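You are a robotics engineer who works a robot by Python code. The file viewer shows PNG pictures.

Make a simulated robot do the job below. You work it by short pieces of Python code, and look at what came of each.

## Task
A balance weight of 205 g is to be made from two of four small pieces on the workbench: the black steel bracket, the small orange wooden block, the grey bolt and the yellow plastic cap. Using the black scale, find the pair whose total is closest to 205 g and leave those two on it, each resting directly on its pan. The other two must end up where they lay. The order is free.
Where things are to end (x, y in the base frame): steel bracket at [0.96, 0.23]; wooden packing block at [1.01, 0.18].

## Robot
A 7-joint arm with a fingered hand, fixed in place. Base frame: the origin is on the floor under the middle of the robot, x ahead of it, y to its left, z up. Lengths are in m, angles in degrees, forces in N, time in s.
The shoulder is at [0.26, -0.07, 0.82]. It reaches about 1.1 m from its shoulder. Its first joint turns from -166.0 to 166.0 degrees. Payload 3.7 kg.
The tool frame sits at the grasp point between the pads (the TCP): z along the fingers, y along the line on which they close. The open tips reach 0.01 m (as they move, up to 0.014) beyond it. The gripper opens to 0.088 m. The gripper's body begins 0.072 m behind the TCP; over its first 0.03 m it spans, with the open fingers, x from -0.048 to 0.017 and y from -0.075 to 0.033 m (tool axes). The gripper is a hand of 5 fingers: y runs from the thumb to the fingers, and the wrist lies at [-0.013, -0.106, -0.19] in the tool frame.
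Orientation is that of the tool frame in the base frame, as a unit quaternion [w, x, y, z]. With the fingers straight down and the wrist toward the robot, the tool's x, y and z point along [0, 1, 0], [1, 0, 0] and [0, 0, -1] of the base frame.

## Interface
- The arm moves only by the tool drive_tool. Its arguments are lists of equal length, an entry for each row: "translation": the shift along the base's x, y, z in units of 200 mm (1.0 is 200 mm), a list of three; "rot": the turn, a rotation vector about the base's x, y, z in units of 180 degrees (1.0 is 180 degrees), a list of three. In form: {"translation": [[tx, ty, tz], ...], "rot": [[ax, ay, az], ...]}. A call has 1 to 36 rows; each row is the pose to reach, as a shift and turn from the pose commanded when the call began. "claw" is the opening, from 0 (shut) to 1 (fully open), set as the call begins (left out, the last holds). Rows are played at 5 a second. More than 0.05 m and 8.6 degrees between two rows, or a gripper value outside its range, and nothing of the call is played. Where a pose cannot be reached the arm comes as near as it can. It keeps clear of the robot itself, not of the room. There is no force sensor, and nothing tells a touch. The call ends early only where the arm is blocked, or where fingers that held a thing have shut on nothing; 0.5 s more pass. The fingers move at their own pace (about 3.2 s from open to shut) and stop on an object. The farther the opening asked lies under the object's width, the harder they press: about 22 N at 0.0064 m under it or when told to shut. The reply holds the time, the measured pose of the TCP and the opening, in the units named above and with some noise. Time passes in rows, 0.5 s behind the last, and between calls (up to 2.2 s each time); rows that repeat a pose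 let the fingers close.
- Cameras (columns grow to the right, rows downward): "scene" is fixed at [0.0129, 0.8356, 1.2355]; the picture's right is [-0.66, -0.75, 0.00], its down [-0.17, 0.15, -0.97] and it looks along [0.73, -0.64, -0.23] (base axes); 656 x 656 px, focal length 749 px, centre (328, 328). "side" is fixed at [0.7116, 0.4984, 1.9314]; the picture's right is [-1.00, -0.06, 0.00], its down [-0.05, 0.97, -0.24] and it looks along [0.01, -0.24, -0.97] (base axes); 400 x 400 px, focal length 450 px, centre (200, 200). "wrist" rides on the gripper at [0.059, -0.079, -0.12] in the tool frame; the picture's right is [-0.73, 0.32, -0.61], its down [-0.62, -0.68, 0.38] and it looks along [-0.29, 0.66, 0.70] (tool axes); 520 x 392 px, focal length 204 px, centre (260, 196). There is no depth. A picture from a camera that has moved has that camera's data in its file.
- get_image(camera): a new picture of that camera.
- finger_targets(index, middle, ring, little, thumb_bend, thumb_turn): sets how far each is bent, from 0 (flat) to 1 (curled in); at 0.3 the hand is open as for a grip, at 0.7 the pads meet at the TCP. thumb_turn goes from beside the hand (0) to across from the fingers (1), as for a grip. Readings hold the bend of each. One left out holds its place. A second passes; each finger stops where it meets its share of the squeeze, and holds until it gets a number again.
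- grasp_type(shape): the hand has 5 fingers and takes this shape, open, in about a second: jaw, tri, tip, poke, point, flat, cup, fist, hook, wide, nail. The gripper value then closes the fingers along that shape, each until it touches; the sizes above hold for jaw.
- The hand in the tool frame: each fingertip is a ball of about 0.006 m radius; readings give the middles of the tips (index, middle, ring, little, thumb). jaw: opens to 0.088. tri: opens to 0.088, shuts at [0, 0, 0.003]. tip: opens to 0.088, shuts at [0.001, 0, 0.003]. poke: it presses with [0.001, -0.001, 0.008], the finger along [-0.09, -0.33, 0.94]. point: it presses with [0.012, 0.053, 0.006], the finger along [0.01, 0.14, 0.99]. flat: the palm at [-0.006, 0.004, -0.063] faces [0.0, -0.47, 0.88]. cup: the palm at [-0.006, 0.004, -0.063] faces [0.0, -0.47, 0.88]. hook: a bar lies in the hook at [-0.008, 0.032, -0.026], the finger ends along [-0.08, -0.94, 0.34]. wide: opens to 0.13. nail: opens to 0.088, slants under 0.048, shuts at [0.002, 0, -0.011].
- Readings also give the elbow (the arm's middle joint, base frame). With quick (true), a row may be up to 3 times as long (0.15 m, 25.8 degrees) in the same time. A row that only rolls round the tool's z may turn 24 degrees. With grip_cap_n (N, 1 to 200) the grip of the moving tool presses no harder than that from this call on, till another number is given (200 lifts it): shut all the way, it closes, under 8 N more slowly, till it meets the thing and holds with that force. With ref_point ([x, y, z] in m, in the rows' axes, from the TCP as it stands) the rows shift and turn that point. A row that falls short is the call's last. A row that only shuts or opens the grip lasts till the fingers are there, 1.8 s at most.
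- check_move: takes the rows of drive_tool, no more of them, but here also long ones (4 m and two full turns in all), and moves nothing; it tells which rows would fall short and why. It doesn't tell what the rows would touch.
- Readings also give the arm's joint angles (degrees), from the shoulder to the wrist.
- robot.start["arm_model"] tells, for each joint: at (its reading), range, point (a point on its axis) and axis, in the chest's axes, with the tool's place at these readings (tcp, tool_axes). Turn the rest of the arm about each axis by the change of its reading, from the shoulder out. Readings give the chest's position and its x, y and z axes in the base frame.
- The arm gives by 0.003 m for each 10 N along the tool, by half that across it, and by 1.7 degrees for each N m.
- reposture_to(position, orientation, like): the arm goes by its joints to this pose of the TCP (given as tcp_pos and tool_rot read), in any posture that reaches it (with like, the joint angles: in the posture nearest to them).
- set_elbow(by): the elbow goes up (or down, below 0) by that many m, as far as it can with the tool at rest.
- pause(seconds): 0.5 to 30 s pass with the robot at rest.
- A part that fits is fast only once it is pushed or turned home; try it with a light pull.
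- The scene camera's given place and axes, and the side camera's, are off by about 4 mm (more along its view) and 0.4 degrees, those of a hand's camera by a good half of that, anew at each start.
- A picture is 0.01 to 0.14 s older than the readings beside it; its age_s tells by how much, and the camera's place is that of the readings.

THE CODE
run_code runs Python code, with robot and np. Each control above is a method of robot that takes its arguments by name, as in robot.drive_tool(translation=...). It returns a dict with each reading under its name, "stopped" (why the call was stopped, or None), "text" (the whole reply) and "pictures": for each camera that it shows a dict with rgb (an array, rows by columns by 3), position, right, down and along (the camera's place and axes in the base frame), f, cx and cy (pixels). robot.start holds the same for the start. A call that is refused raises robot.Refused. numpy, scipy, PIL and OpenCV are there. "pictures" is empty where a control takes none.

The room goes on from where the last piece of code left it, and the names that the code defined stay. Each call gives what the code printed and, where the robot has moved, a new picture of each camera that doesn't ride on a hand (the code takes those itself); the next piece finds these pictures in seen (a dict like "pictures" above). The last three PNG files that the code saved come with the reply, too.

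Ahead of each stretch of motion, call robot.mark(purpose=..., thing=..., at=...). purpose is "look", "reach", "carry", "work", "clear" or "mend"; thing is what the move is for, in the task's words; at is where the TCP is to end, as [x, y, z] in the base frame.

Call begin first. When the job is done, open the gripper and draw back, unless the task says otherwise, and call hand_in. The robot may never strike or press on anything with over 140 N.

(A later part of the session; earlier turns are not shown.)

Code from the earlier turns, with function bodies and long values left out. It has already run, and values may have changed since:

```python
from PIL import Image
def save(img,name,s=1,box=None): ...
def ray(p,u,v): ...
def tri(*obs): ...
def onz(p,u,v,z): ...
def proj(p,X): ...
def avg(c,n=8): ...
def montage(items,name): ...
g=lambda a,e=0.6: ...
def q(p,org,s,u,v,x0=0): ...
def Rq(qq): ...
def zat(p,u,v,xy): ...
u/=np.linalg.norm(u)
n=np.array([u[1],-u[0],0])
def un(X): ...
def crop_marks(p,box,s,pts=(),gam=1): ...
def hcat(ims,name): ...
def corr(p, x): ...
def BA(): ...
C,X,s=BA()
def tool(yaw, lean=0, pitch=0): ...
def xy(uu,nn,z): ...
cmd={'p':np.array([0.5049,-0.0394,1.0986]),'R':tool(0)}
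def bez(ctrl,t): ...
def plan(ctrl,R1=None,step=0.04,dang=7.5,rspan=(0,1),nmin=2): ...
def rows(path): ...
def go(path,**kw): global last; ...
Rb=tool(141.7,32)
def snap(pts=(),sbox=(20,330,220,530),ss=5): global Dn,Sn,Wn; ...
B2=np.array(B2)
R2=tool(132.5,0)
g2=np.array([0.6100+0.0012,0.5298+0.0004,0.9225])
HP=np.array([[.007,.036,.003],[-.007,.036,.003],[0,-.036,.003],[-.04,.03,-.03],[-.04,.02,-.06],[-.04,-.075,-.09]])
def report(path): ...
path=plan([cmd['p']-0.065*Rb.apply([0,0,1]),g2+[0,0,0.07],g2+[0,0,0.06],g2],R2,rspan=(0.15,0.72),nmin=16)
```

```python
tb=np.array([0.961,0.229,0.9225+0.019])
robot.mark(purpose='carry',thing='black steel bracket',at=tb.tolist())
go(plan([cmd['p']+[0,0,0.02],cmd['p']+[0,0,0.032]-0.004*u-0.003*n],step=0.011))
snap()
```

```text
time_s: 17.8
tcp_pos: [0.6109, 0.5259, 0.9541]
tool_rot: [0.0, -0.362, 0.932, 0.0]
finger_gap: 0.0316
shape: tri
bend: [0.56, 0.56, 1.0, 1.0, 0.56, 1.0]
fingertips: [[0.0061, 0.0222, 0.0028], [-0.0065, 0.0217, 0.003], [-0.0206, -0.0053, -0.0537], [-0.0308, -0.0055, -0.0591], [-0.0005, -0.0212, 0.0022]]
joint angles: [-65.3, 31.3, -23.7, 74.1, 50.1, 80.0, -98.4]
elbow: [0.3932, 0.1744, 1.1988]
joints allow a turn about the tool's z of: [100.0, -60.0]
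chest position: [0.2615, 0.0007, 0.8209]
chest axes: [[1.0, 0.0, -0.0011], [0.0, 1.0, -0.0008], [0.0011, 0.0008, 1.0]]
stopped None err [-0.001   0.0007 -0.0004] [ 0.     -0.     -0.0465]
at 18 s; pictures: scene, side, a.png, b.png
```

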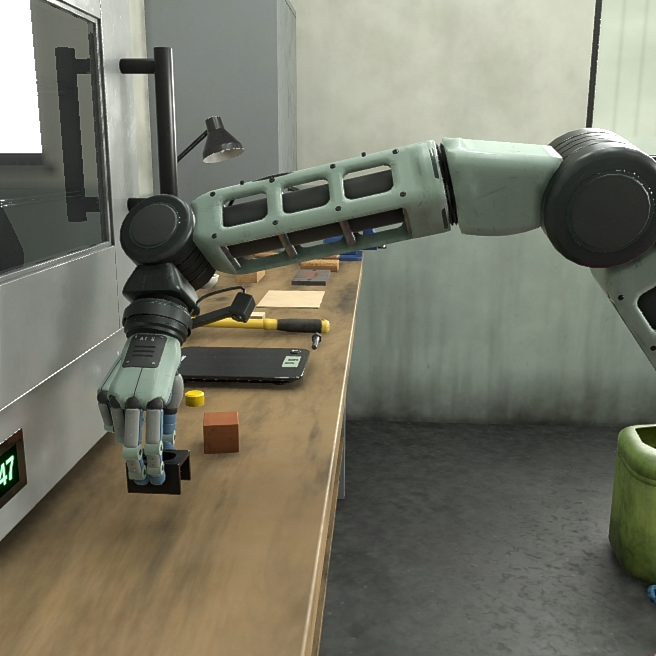

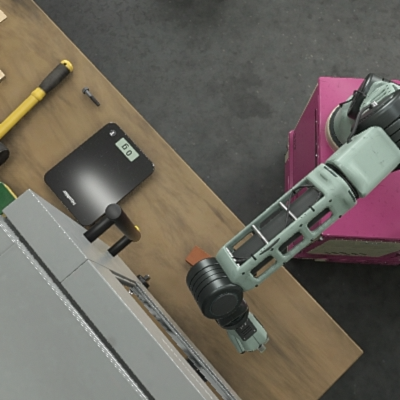

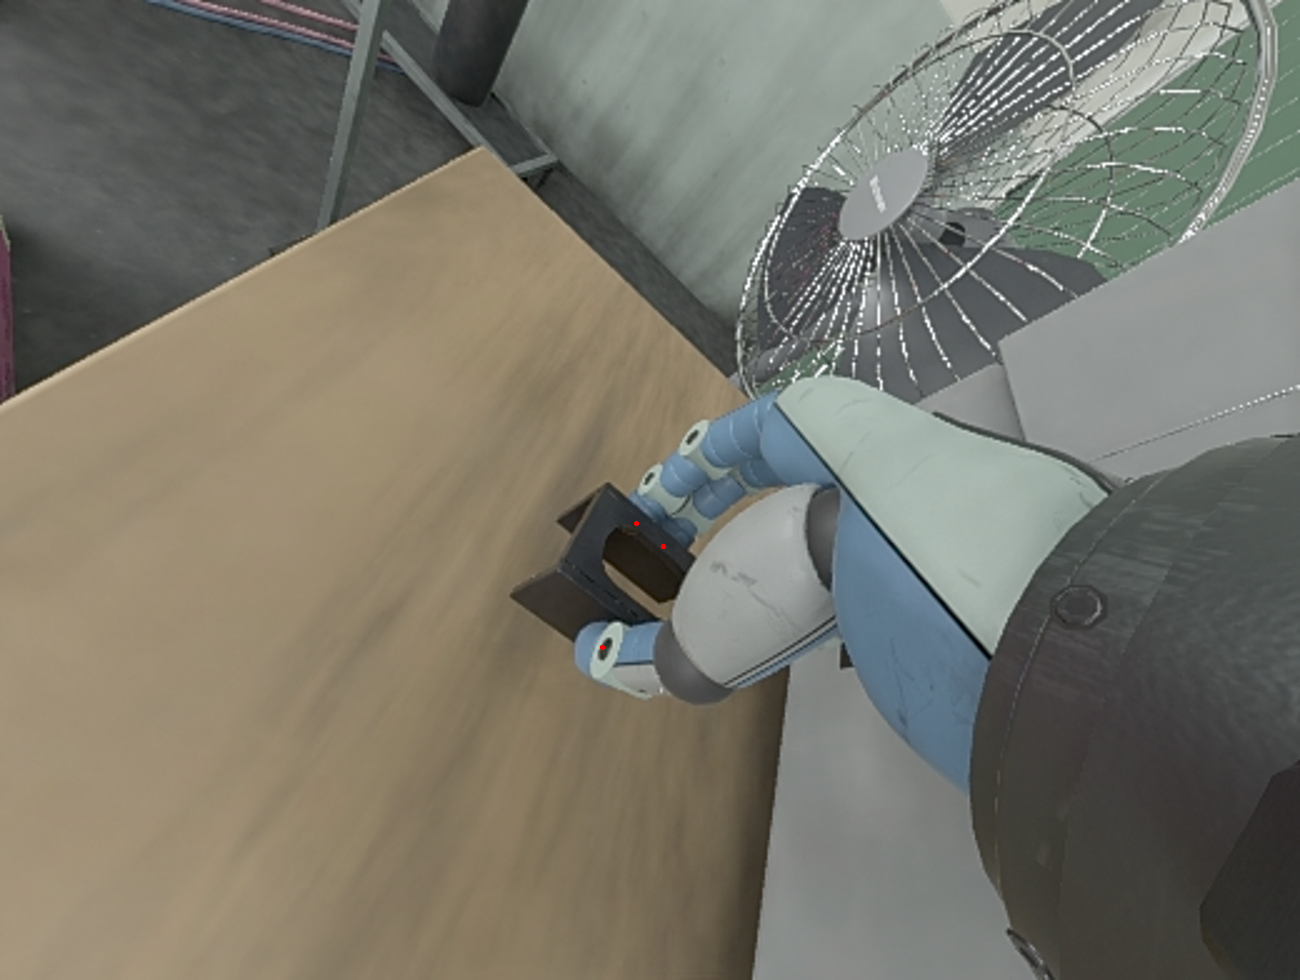

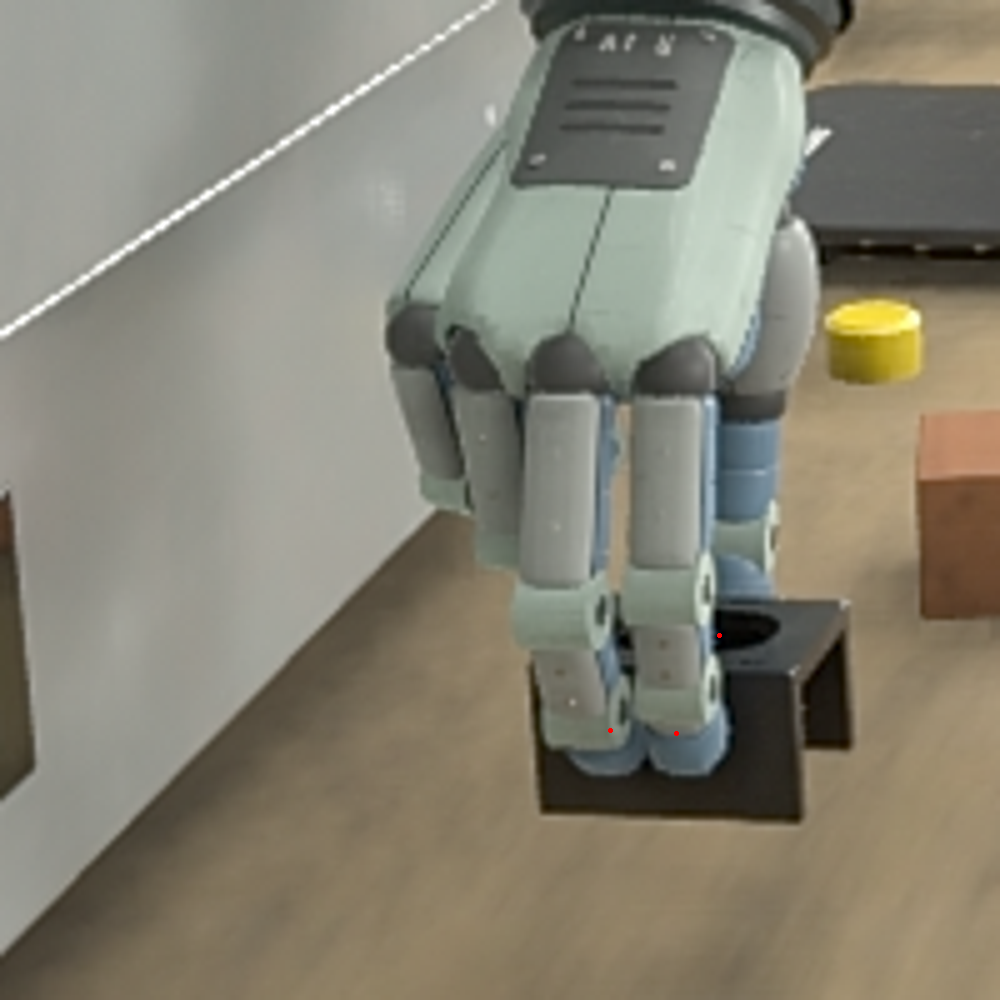

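```python
R3=tool(47)
tb=np.array([0.960,0.230,0.9225+0.019])
hov=tb+[0,0,0.014]
path=plan([xy(.955,.14,1.015),xy(.80,.11,1.0),xy(.60,.14,1.0),tb+[0,0,0.07],tb+[0,0,0.05],hov],R3,step=0.033,dang=7,rspan=(0.0,0.8))
path+=[(tb+[0,0,h],R3) for h in (0.007,0.0025,0)]
report(path);print(len(path))
print(robot.check_move(**rows(path))['text'])
```

```text
[0.9706 0.1542 0.9635] maxn 0.204 minz 0.952 wrist [0.8639 0.1587 1.1535] to handle 0.162 cam [0.8965 0.089  1.0835]
[0.9604 0.1503 0.9731] maxn 0.202 minz 0.962 wrist [0.8536 0.149  1.1631] to handle 0.156 cam [0.89   0.0812 1.0931]
[0.9447 0.1462 0.9812] maxn 0.199 minz 0.970 wrist [0.8382 0.1377 1.1712] to handle 0.147 cam [0.8791 0.0725 1.1012]
[0.9246 0.1424 0.9874] maxn 0.197 minz 0.976 wrist [0.8191 0.1256 1.1774] to handle 0.137 cam [0.865  0.0639 1.1074]
[0.9011 0.1394 0.992 ] maxn 0.196 minz 0.981 wrist [0.7976 0.1132 1.182 ] to handle 0.130 cam [0.8488 0.0558 1.112 ]
[0.8749 0.1373 0.9954] maxn 0.195 minz 0.984 wrist [0.7745 0.1011 1.1854] to handle 0.126 cam [0.8311 0.049  1.1154]
[0.8467 0.1362 0.9978] maxn 0.194 minz 0.987 wrist [0.7506 0.0896 1.1878] to handle 0.126 cam [0.8123 0.0438 1.1178]
[0.8169 0.1361 0.9995] maxn 0.194 minz 0.988 wrist [0.7265 0.0792 1.1895] to handle 0.131 cam [0.7929 0.0404 1.1195]
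[0.786  0.1371 1.0007] maxn 0.195 minz 0.990 wrist [0.7027 0.0703 1.1907] to handle 0.139 cam [0.7731 0.0393 1.1207]
[0.7545 0.1392 1.0014] maxn 0.195 minz 0.990 wrist [0.6796 0.0631 1.1914] to handle 0.149 cam [0.7531 0.0406 1.1214]
[0.7229 0.1424 1.0019] maxn 0.197 minz 0.991 wrist [0.6574 0.0581 1.1919] to handle 0.160 cam [0.7331 0.0443 1.1219]
[0.6916 0.1467 1.002 ] maxn 0.198 minz 0.991 wrist [0.6364 0.0553 1.192 ] to handle 0.170 cam [0.7132 0.0504 1.122 ]
[0.6612 0.1519 1.0019] maxn 0.201 minz 0.991 wrist [0.6168 0.0547 1.1919] to handle 0.180 cam [0.6935 0.0587 1.1219]
[0.6319 0.1579 1.0015] maxn 0.203 minz 0.990 wrist [0.5985 0.0565 1.1915] to handle 0.189 cam [0.6744 0.0689 1.1215]
[0.6044 0.1647 1.0006] maxn 0.209 minz 0.990 wrist [0.5818 0.0603 1.1906] to handle 0.196 cam [0.6559 0.0806 1.1206]
[0.579  0.172  0.9989] maxn 0.216 minz 0.988 wrist [0.5621 0.0666 1.1889] to handle 0.205 cam [0.635  0.0909 1.1189]
[0.5563 0.1797 0.996 ] maxn 0.224 minz 0.985 wrist [0.5394 0.0742 1.186 ] to handle 0.217 cam [0.6123 0.0985 1.116 ]
[0.5371 0.1873 0.9906] maxn 0.232 minz 0.980 wrist [0.5202 0.0819 1.1806] to handle 0.228 cam [0.5931 0.1061 1.1106]
[0.5242 0.1934 0.9799] maxn 0.238 minz 0.969 wrist [0.5072 0.088  1.1699] to handle 0.236 cam [0.5802 0.1123 1.0999]
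[0.5207 0.1954 0.966 ] maxn 0.240 minz 0.955 wrist [0.5037 0.09   1.156 ] to handle 0.238 cam [0.5767 0.1143 1.086 ]
[0.5204 0.1956 0.9555] maxn 0.240 minz 0.945 wrist [0.5035 0.0901 1.1455] to handle 0.238 cam [0.5764 0.1144 1.0755]
[0.5204 0.1956 0.9485] maxn 0.240 minz 0.938 wrist [0.5035 0.0901 1.1385] to handle 0.239 cam [0.5764 0.1144 1.0685]
[0.5204 0.1956 0.944 ] maxn 0.240 minz 0.933 wrist [0.5035 0.0901 1.134 ] to handle 0.239 cam [0.5764 0.1144 1.064 ]
[0.5204 0.1956 0.9415] maxn 0.240 minz 0.930 wrist [0.5035 0.0901 1.1315] to handle 0.239 cam [0.5764 0.1144 1.0615]
24
every row is in reach
fingertips at the last pose, as now bent (base frame): [[0.969, 0.25, 0.938], [0.979, 0.241, 0.938], [0.971, 0.212, 0.995], [0.978, 0.205, 1.0], [0.944, 0.214, 0.939]]
at 18 s; pictures: scene, side
```

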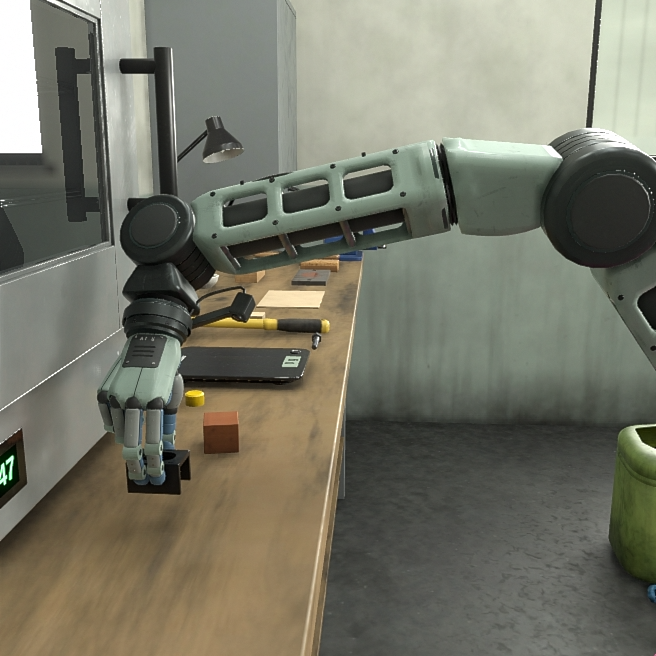

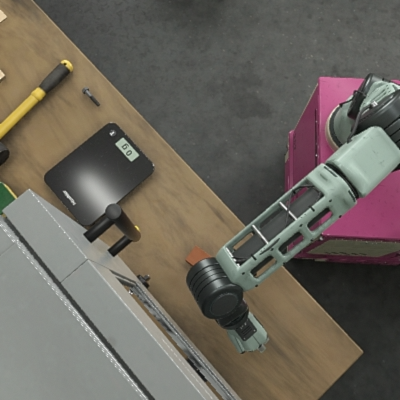

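```python
robot.mark(purpose='carry',thing='black steel bracket',at=tb.tolist())
go(path)
snap(sbox=(150,270,330,410),ss=7)
```

```text
time_s: 23.1
tcp_pos: [0.96, 0.2299, 0.942]
tool_rot: [0.0, 0.369, 0.93, 0.0]
finger_gap: 0.0316
shape: tri
bend: [0.56, 0.56, 1.0, 1.0, 0.56, 1.0]
fingertips: [[0.0061, 0.0222, 0.0028], [-0.0065, 0.0217, 0.003], [-0.0211, -0.0037, -0.0546], [-0.0308, -0.0055, -0.0591], [-0.0005, -0.0212, 0.0022]]
joint angles: [-46.7, 35.2, -46.3, 77.6, 57.5, 54.8, -59.9]
elbow: [0.4821, 0.122, 1.184]
joints allow a turn about the tool's z of: [140.0, -90.0]
chest position: [0.2617, 0.0003, 0.8208]
chest axes: [[1.0, 0.0, -0.0013], [0.0, 1.0, -0.0003], [0.0013, 0.0003, 1.0]]
stopped None err [ 0.     -0.0001  0.0005] [ 0.      0.     -0.2838]
at 23 s; pictures: scene, side, a.png, b.png
```

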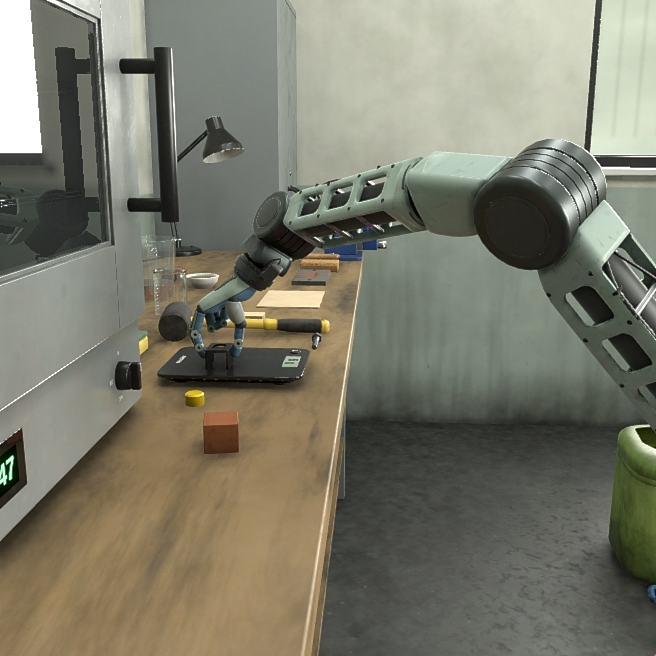

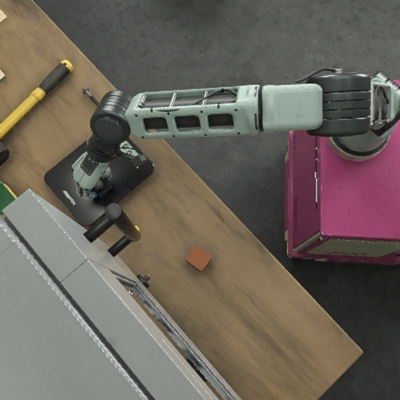

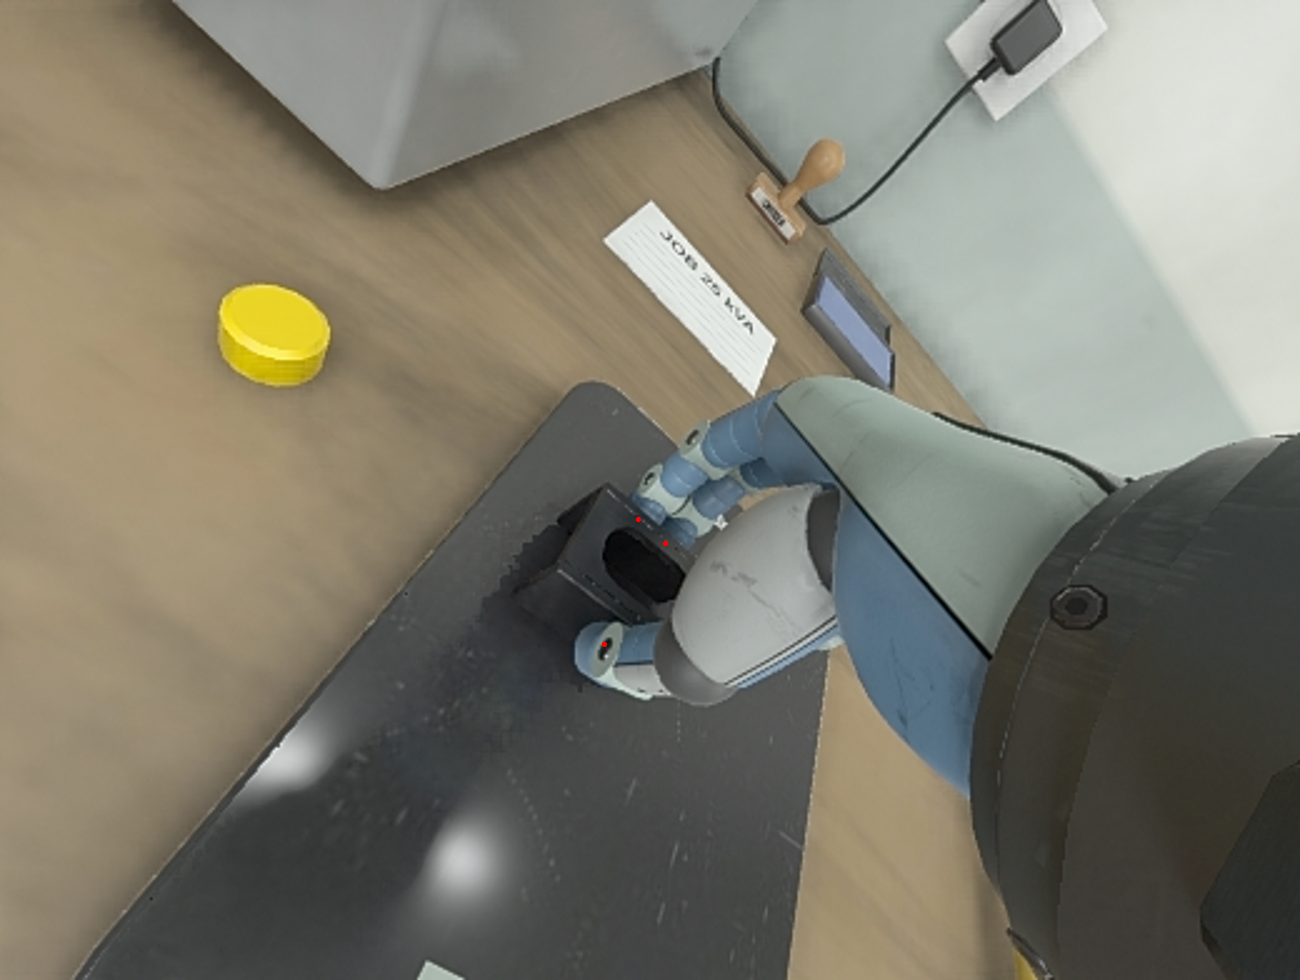

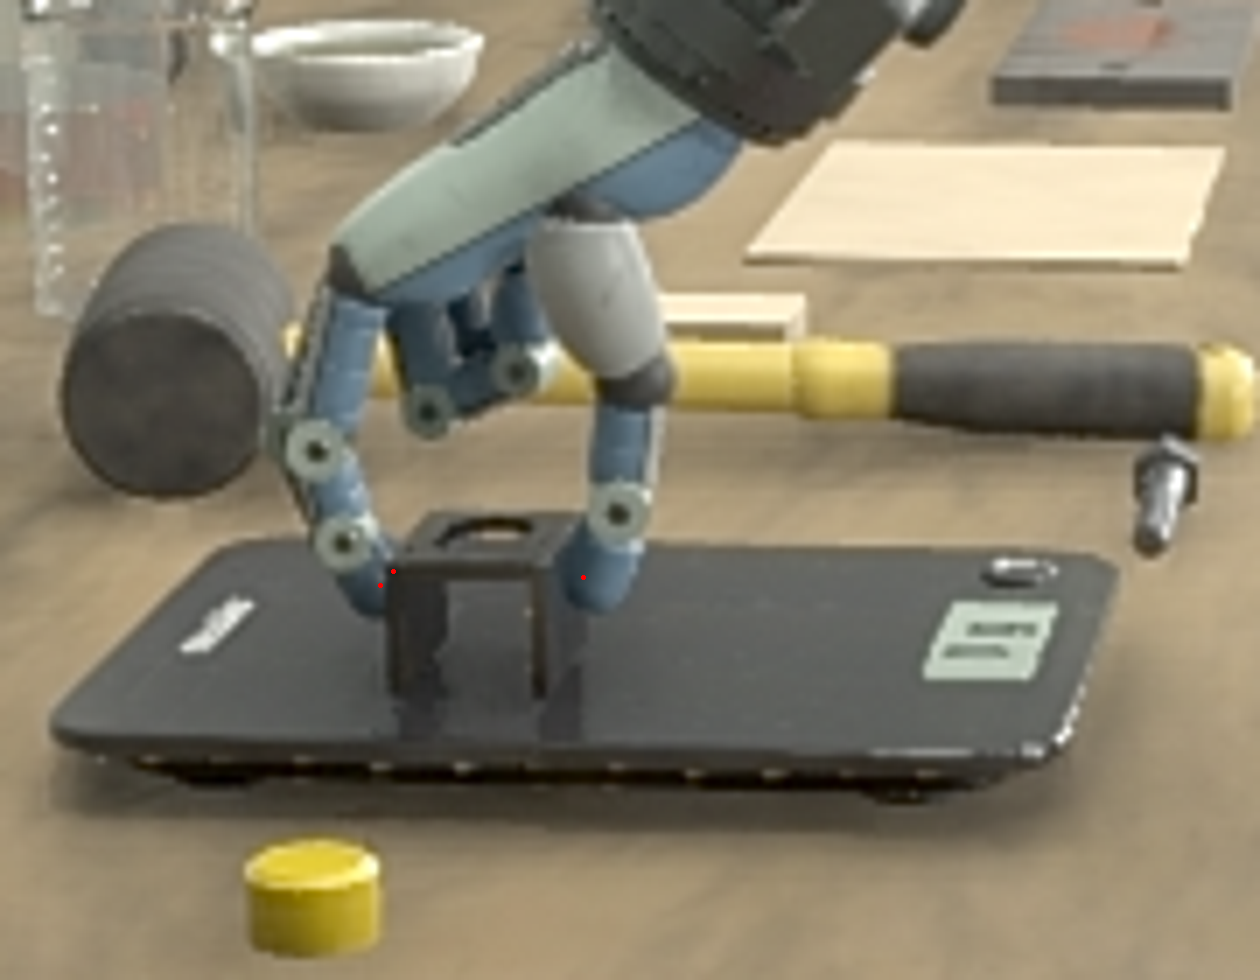

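```python
print('disp corner',tri(q(Sn,(150,270),7,922,678),(Wn,425/2.5,962/2.5)))
print('leg',tri(q(Sn,(150,270),7,546,698),(Wn,512/2.5,596/2.5)))
print('top corner',tri(q(Sn,(150,270),7,544,563),(Wn,560/2.5,563/2.5)))
capc=tri(q(Sn,(150,270),7,312,861),(Wn,275/2.5,317/2.5));print('cap',capc)
W2=Wn
hcat([crop_marks(Dn,(100,120,160,180),12,[],.8)],'a.png')
```

```text
disp corner (array([0.8969, 0.1596, 0.9173]), [0.0006, 0.0006])
leg (array([0.9311, 0.2348, 0.9197]), [0.0004, 0.0004])
top corner (array([0.9302, 0.2355, 0.9504]), [0.001, 0.001])
cap (array([0.8782, 0.3251, 0.9152]), [0.0004, 0.0004])
at 23 s; pictures: a.png
```

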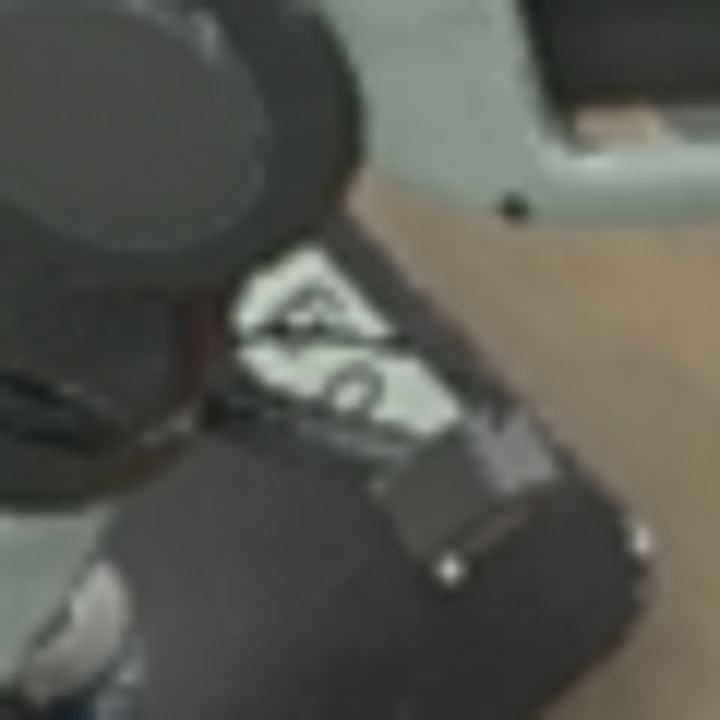

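```python
tb2=tb-[0,0,0.0023]
robot.mark(purpose='carry',thing='black steel bracket',at=tb2.tolist())
go([(tb2,R3)])
robot.mark(purpose='clear',thing='black steel bracket',at=tb2.tolist())
go([(tb2,R3)],claw=0.58)
Rk=tool(56.8);gk=np.array([0.7236,0.3822,0.9225])
path=plan([tb2+[0,0,0.05],tb2+[0,0,0.07],xy(.66,.14,0.99),gk+[0,0,0.08],gk+[0,0,0.065],gk],Rk,step=0.033,rspan=(.15,.8))
report(path)
t=robot.check_move(**rows(path))['text'];print(t)
if t.startswith('every row') and last['finger_gap']>0.045:
    robot.mark(purpose='reach',thing='small orange wooden block',at=gk.tolist())
    go(path,claw=0.7)
    snap([X['blk%d'%i] for i in range(4)],sbox=(150,320,330,470),ss=7)
def disp(name='c.png'):
    p=avg('side',12)
    im=Image.fromarray(np.clip(p['rgb'],0,255).astype(np.uint8)).crop((102,125,152,175)).resize((800,800),Image.LANCZOS).rotate(-132,Image.BICUBIC).crop((100,250,700,550))
    im.save(name)
disp()
```

```text
time_s: 23.7
tcp_pos: [0.9589, 0.2295, 0.9405]
tool_rot: [-0.001, 0.369, 0.93, 0.001]
finger_gap: 0.0316
shape: tri
bend: [0.56, 0.56, 1.0, 1.0, 0.56, 1.0]
fingertips: [[0.0061, 0.0222, 0.0028], [-0.0065, 0.0217, 0.003], [-0.0211, -0.0037, -0.0546], [-0.0308, -0.0055, -0.0591], [-0.0005, -0.0212, 0.0022]]
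joint angles: [-46.7, 35.1, -46.1, 77.9, 57.6, 54.6, -60.2]
elbow: [0.4821, 0.122, 1.184]
joints allow a turn about the tool's z of: [140.0, -90.0]
chest position: [0.2616, 0.0004, 0.8208]
chest axes: [[1.0, 0.0, -0.0012], [0.0, 1.0, -0.0003], [0.0012, 0.0003, 1.0]]
stopped None err [-0.0011 -0.0005  0.0013] [ 0.1485  0.0646 -0.2838]
time_s: 25.3
tcp_pos: [0.9586, 0.2272, 0.9387]
tool_rot: [-0.001, 0.369, 0.93, 0.001]
finger_gap: 0.0506
shape: tri
bend: [0.47, 0.46, 0.95, 0.97, 0.47, 1.0]
fingertips: [[0.007, 0.0305, 0.0033], [-0.0061, 0.0318, 0.0044], [-0.0209, -0.0063, -0.0468], [-0.0306, -0.0081, -0.0532], [0.0001, -0.0315, 0.0023]]
joint angles: [-46.7, 35.1, -46.1, 78.0, 57.6, 54.5, -60.2]
elbow: [0.4821, 0.122, 1.184]
joints allow a turn about the tool's z of: [140.0, -90.0]
chest position: [0.2616, 0.0003, 0.8208]
chest axes: [[1.0, 0.0, -0.0012], [0.0, 1.0, -0.0003], [0.0012, 0.0003, 1.0]]
stopped None err [-0.0014 -0.0028 -0.0005] [ 0.1485  0.0646 -0.2838]
[0.5206 0.1955 0.9505] maxn 0.240 minz 0.940 wrist [0.5036 0.0901 1.1405] to handle 0.239 cam [0.5766 0.1144 1.0705]
[0.5236 0.1944 0.9669] maxn 0.239 minz 0.956 wrist [0.5067 0.089  1.1569] to handle 0.236 cam [0.5796 0.1132 1.0869]
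[0.5375 0.1897 0.9818] maxn 0.234 minz 0.971 wrist [0.5205 0.0843 1.1718] to handle 0.227 cam [0.5935 0.1085 1.1018]
[0.5601 0.1827 0.9896] maxn 0.227 minz 0.979 wrist [0.5416 0.0775 1.1796] to handle 0.214 cam [0.6149 0.1007 1.1096]
[0.5867 0.1751 0.9934] maxn 0.220 minz 0.982 wrist [0.566  0.0703 1.1834] to handle 0.200 cam [0.6398 0.092  1.1134]
[0.6157 0.1675 0.9951] maxn 0.212 minz 0.984 wrist [0.5927 0.0632 1.1851] to handle 0.187 cam [0.667  0.0833 1.1151]
[0.6461 0.1603 0.9954] maxn 0.205 minz 0.984 wrist [0.6208 0.0565 1.1854] to handle 0.177 cam [0.6954 0.0749 1.1154]
[0.6771 0.1535 0.9947] maxn 0.198 minz 0.984 wrist [0.6493 0.0504 1.1847] to handle 0.170 cam [0.7244 0.067  1.1147]
[0.7077 0.1476 0.9928] maxn 0.192 minz 0.982 wrist [0.6776 0.0451 1.1828] to handle 0.167 cam [0.753  0.06   1.1128]
[0.7371 0.1425 0.9892] maxn 0.187 minz 0.978 wrist [0.7047 0.0408 1.1792] to handle 0.168 cam [0.7804 0.054  1.1092]
[0.7639 0.1386 0.9826] maxn 0.184 minz 0.972 wrist [0.7294 0.0375 1.1726] to handle 0.173 cam [0.8055 0.0492 1.1026]
[0.7849 0.1362 0.9696] maxn 0.182 minz 0.959 wrist [0.7503 0.0351 1.1596] to handle 0.178 cam [0.8263 0.0467 1.0896]
[0.7936 0.1354 0.9505] maxn 0.181 minz 0.940 wrist [0.7589 0.0344 1.1405] to handle 0.182 cam [0.835  0.0459 1.0705]
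[0.795  0.1353 0.9339] maxn 0.181 minz 0.923 wrist [0.7603 0.0343 1.1239] to handle 0.184 cam [0.8364 0.0458 1.0539]
[0.7951 0.1353 0.9225] maxn 0.181 minz 0.911 wrist [0.7604 0.0343 1.1125] to handle 0.187 cam [0.8364 0.0458 1.0425]
every row is in reach
fingertips at the last pose, as now bent (base frame): [[0.734, 0.412, 0.919], [0.746, 0.405, 0.918], [0.737, 0.365, 0.969], [0.744, 0.358, 0.975], [0.705, 0.355, 0.92]]
time_s: 28.8
tcp_pos: [0.7223, 0.382, 0.9224]
tool_rot: [0.001, 0.286, 0.958, 0.001]
finger_gap: 0.0613
shape: tri
bend: [0.42, 0.42, 0.95, 0.96, 0.42, 0.99]
fingertips: [[0.007, 0.0367, 0.0026], [-0.0069, 0.0359, 0.0033], [-0.021, -0.0059, -0.0462], [-0.0306, -0.0075, -0.0519], [-0.0007, -0.0359, 0.0019]]
joint angles: [-78.3, 19.2, -46.8, 102.4, 46.5, 35.9, -51.1]
elbow: [0.3271, 0.0986, 1.2511]
joints allow a turn about the tool's z of: [160.0, -150.0]
chest position: [0.2614, 0.0004, 0.8209]
chest axes: [[1.0, 0.0, -0.001], [0.0, 1.0, -0.0004], [0.001, 0.0004, 1.0]]
stopped None err [-0.0013 -0.0002 -0.0001] [ 0.0771 -0.1426 -0.0448]
at 29 s; pictures: scene, side, a.png, b.png, c.png
```

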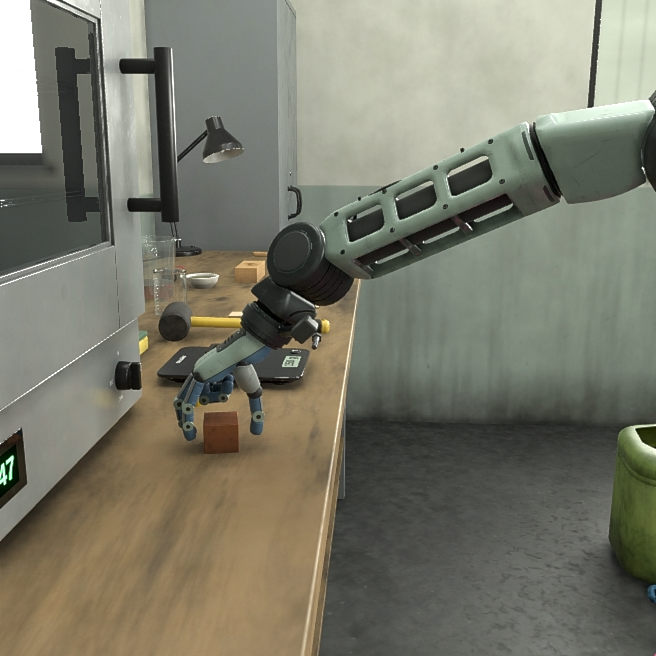

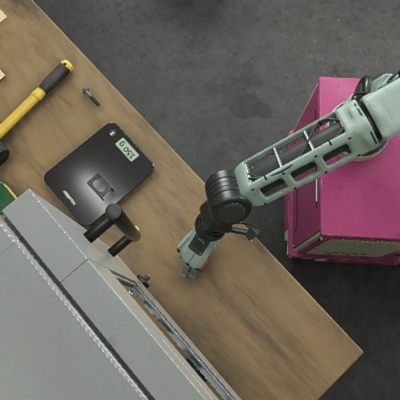

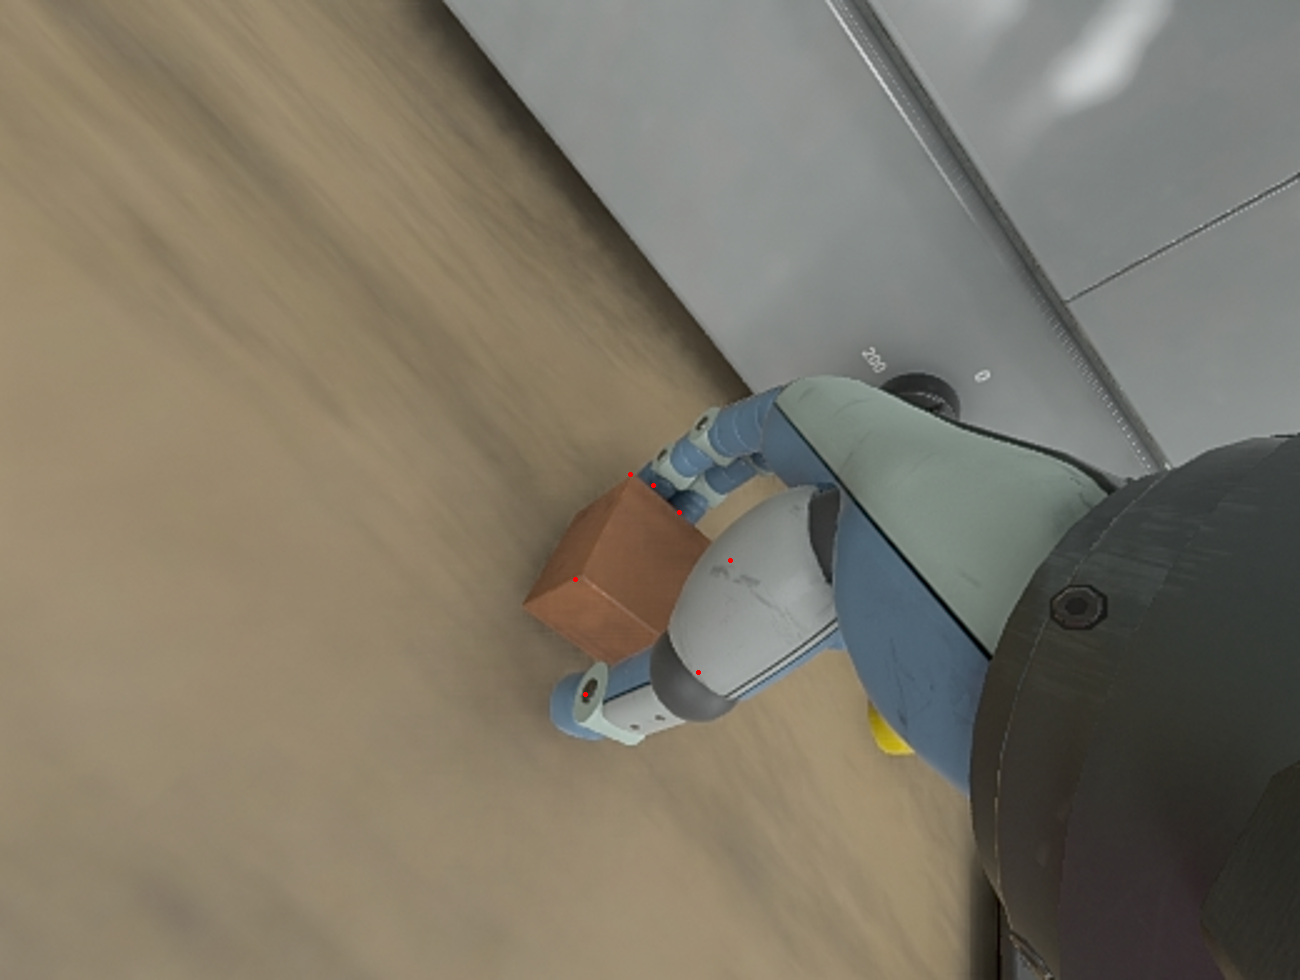

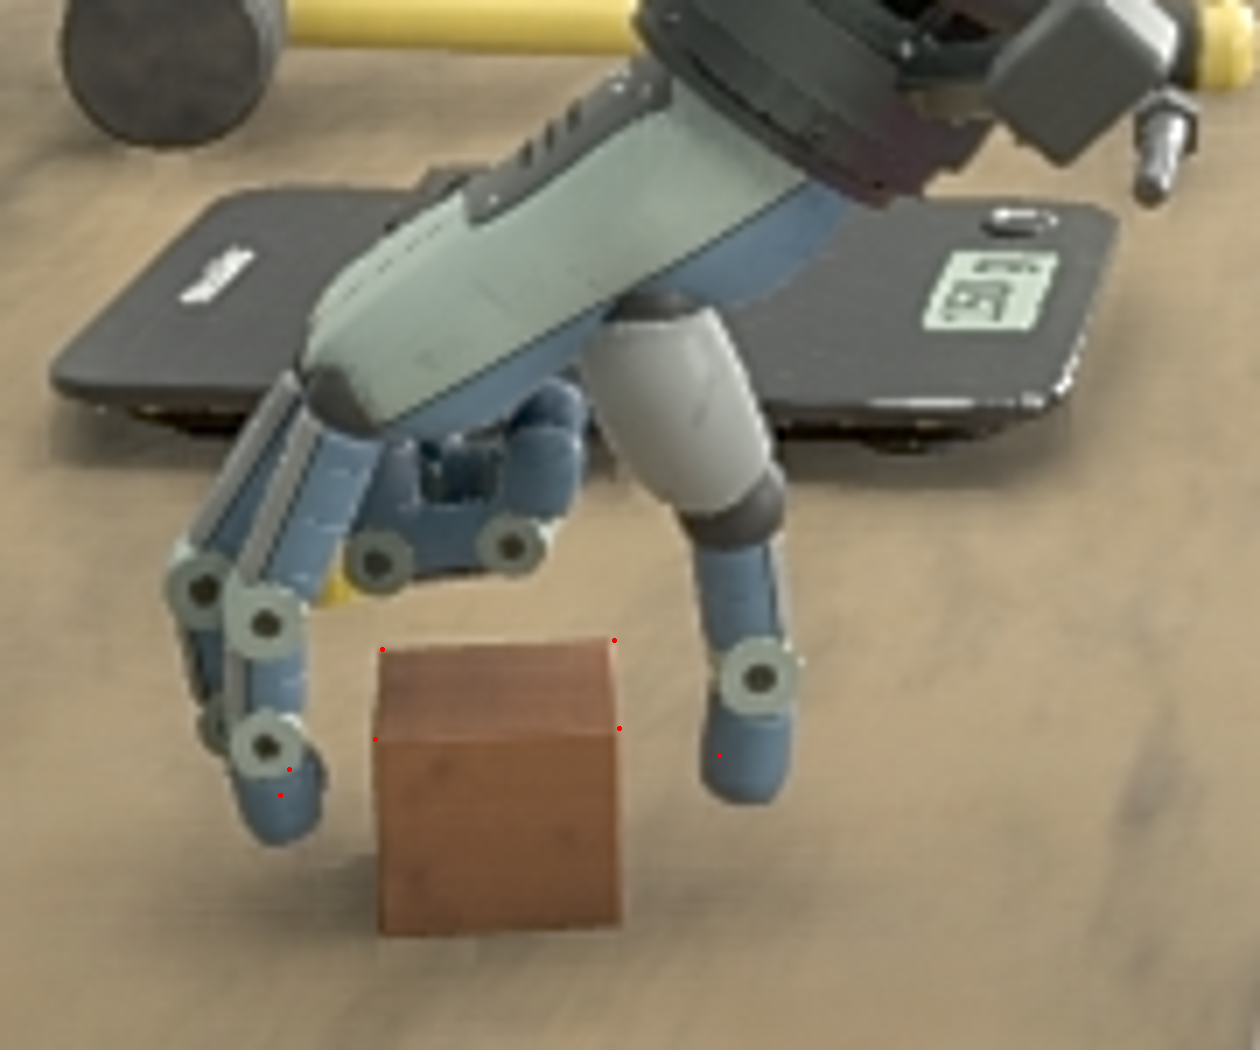

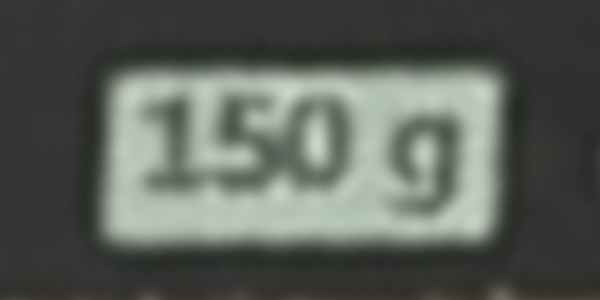

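```python
robot.mark(purpose='reach',thing='small orange wooden block',at=gk.tolist())
go([(cmd['p'],cmd['R'])],claw=0.36,grip_cap_n=6)
snap([X['blk%d'%i] for i in range(4)],sbox=(150,320,330,470),ss=7)
hcat([crop_marks(Dn,(35,115,165,235),8,[[.96,.23,.947],[1.01,.18,.918]],.6)],'c.png')
tk=np.array([1.011,0.1805,0.9225+0.0172])
Rk2=tool(46)
path=plan([gk+[0,0,0.065],gk+[0,0,0.085],xy(.62,.15,1.0),tk+[0,0,0.085],tk+[0,0,0.075],tk+[0,0,0.014]],Rk2,step=0.033,rspan=(.15,.8))
path+=[(tk+[0,0,h],Rk2) for h in (0.007,0.0025,0)]
report(path)
```

```text
time_s: 29.9
tcp_pos: [0.7224, 0.3819, 0.9225]
tool_rot: [0.0, 0.286, 0.958, 0.001]
finger_gap: 0.0356
shape: tri
bend: [0.54, 0.54, 0.98, 0.99, 0.54, 1.0]
fingertips: [[0.0072, 0.024, 0.0023], [-0.0069, 0.0241, 0.0032], [-0.0211, -0.0055, -0.0504], [-0.0298, -0.0064, -0.0554], [-0.0005, -0.0246, 0.0028]]
joint angles: [-78.3, 19.2, -46.8, 102.4, 46.5, 36.0, -51.1]
elbow: [0.3276, 0.1009, 1.2525]
joints allow a turn about the tool's z of: [160.0, -150.0]
chest position: [0.2614, 0.0004, 0.8209]
chest axes: [[1.0, 0.0, -0.001], [0.0, 1.0, -0.0004], [0.001, 0.0004, 1.0]]
stopped None err [-0.0012 -0.0003  0.    ] [ 0.1098 -0.0327 -0.0448]
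[0.795  0.1353 0.9334] maxn 0.181 minz 0.922 wrist [0.7603 0.0343 1.1234] to handle 0.185 cam [0.8363 0.0458 1.0534]
[0.7936 0.1355 0.9488] maxn 0.181 minz 0.938 wrist [0.759  0.0345 1.1388] to handle 0.182 cam [0.835  0.046  1.0688]
[0.7862 0.1363 0.9667] maxn 0.182 minz 0.956 wrist [0.7515 0.0352 1.1567] to handle 0.179 cam [0.8276 0.0468 1.0867]
[0.7684 0.1384 0.9807] maxn 0.184 minz 0.970 wrist [0.734  0.0373 1.1707] to handle 0.173 cam [0.81   0.049  1.1007]
[0.7443 0.1416 0.9896] maxn 0.187 minz 0.979 wrist [0.7117 0.0399 1.1796] to handle 0.169 cam [0.7875 0.0529 1.1096]
[0.717  0.1454 0.9955] maxn 0.190 minz 0.984 wrist [0.6863 0.0432 1.1855] to handle 0.168 cam [0.7619 0.0576 1.1155]
[0.6878 0.1499 0.9998] maxn 0.195 minz 0.989 wrist [0.6591 0.047  1.1898] to handle 0.170 cam [0.7344 0.063  1.1198]
[0.6572 0.1549 1.003 ] maxn 0.199 minz 0.992 wrist [0.6308 0.0514 1.193 ] to handle 0.176 cam [0.7057 0.069  1.123 ]
[0.6261 0.1602 1.0055] maxn 0.205 minz 0.995 wrist [0.6019 0.0562 1.1955] to handle 0.187 cam [0.6764 0.0754 1.1255]
[0.595  0.1659 1.0073] maxn 0.210 minz 0.996 wrist [0.573  0.0614 1.1973] to handle 0.201 cam [0.6471 0.0821 1.1273]
[0.5645 0.1717 1.0084] maxn 0.216 minz 0.997 wrist [0.5447 0.0667 1.1984] to handle 0.218 cam [0.6183 0.089  1.1284]
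[0.5352 0.1775 1.0086] maxn 0.222 minz 0.998 wrist [0.5175 0.0722 1.1986] to handle 0.236 cam [0.5906 0.096  1.1286]
[0.5076 0.1833 1.0075] maxn 0.227 minz 0.996 wrist [0.4919 0.0777 1.1975] to handle 0.255 cam [0.5646 0.1028 1.1275]
[0.4826 0.1888 1.004 ] maxn 0.233 minz 0.993 wrist [0.4675 0.0831 1.194 ] to handle 0.273 cam [0.54   0.1087 1.124 ]
[0.4619 0.1937 0.9957] maxn 0.238 minz 0.985 wrist [0.4468 0.088  1.1857] to handle 0.290 cam [0.5193 0.1135 1.1157]
[0.4513 0.1963 0.9799] maxn 0.240 minz 0.969 wrist [0.4362 0.0906 1.1699] to handle 0.298 cam [0.5087 0.1161 1.0999]
[0.4495 0.1968 0.9646] maxn 0.241 minz 0.954 wrist [0.4344 0.0911 1.1546] to handle 0.300 cam [0.5069 0.1166 1.0846]
[0.4494 0.1968 0.9537] maxn 0.241 minz 0.943 wrist [0.4343 0.0911 1.1437] to handle 0.300 cam [0.5068 0.1167 1.0737]
[0.4494 0.1968 0.9467] maxn 0.241 minz 0.936 wrist [0.4343 0.0911 1.1367] to handle 0.300 cam [0.5068 0.1167 1.0667]
[0.4494 0.1968 0.9422] maxn 0.241 minz 0.931 wrist [0.4343 0.0911 1.1322] to handle 0.301 cam [0.5068 0.1167 1.0622]
[0.4494 0.1968 0.9397] maxn 0.241 minz 0.929 wrist [0.4343 0.0911 1.1297] to handle 0.301 cam [0.5068 0.1167 1.0597]
at 30 s; pictures: scene, side, a.png, b.png, c.png
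```

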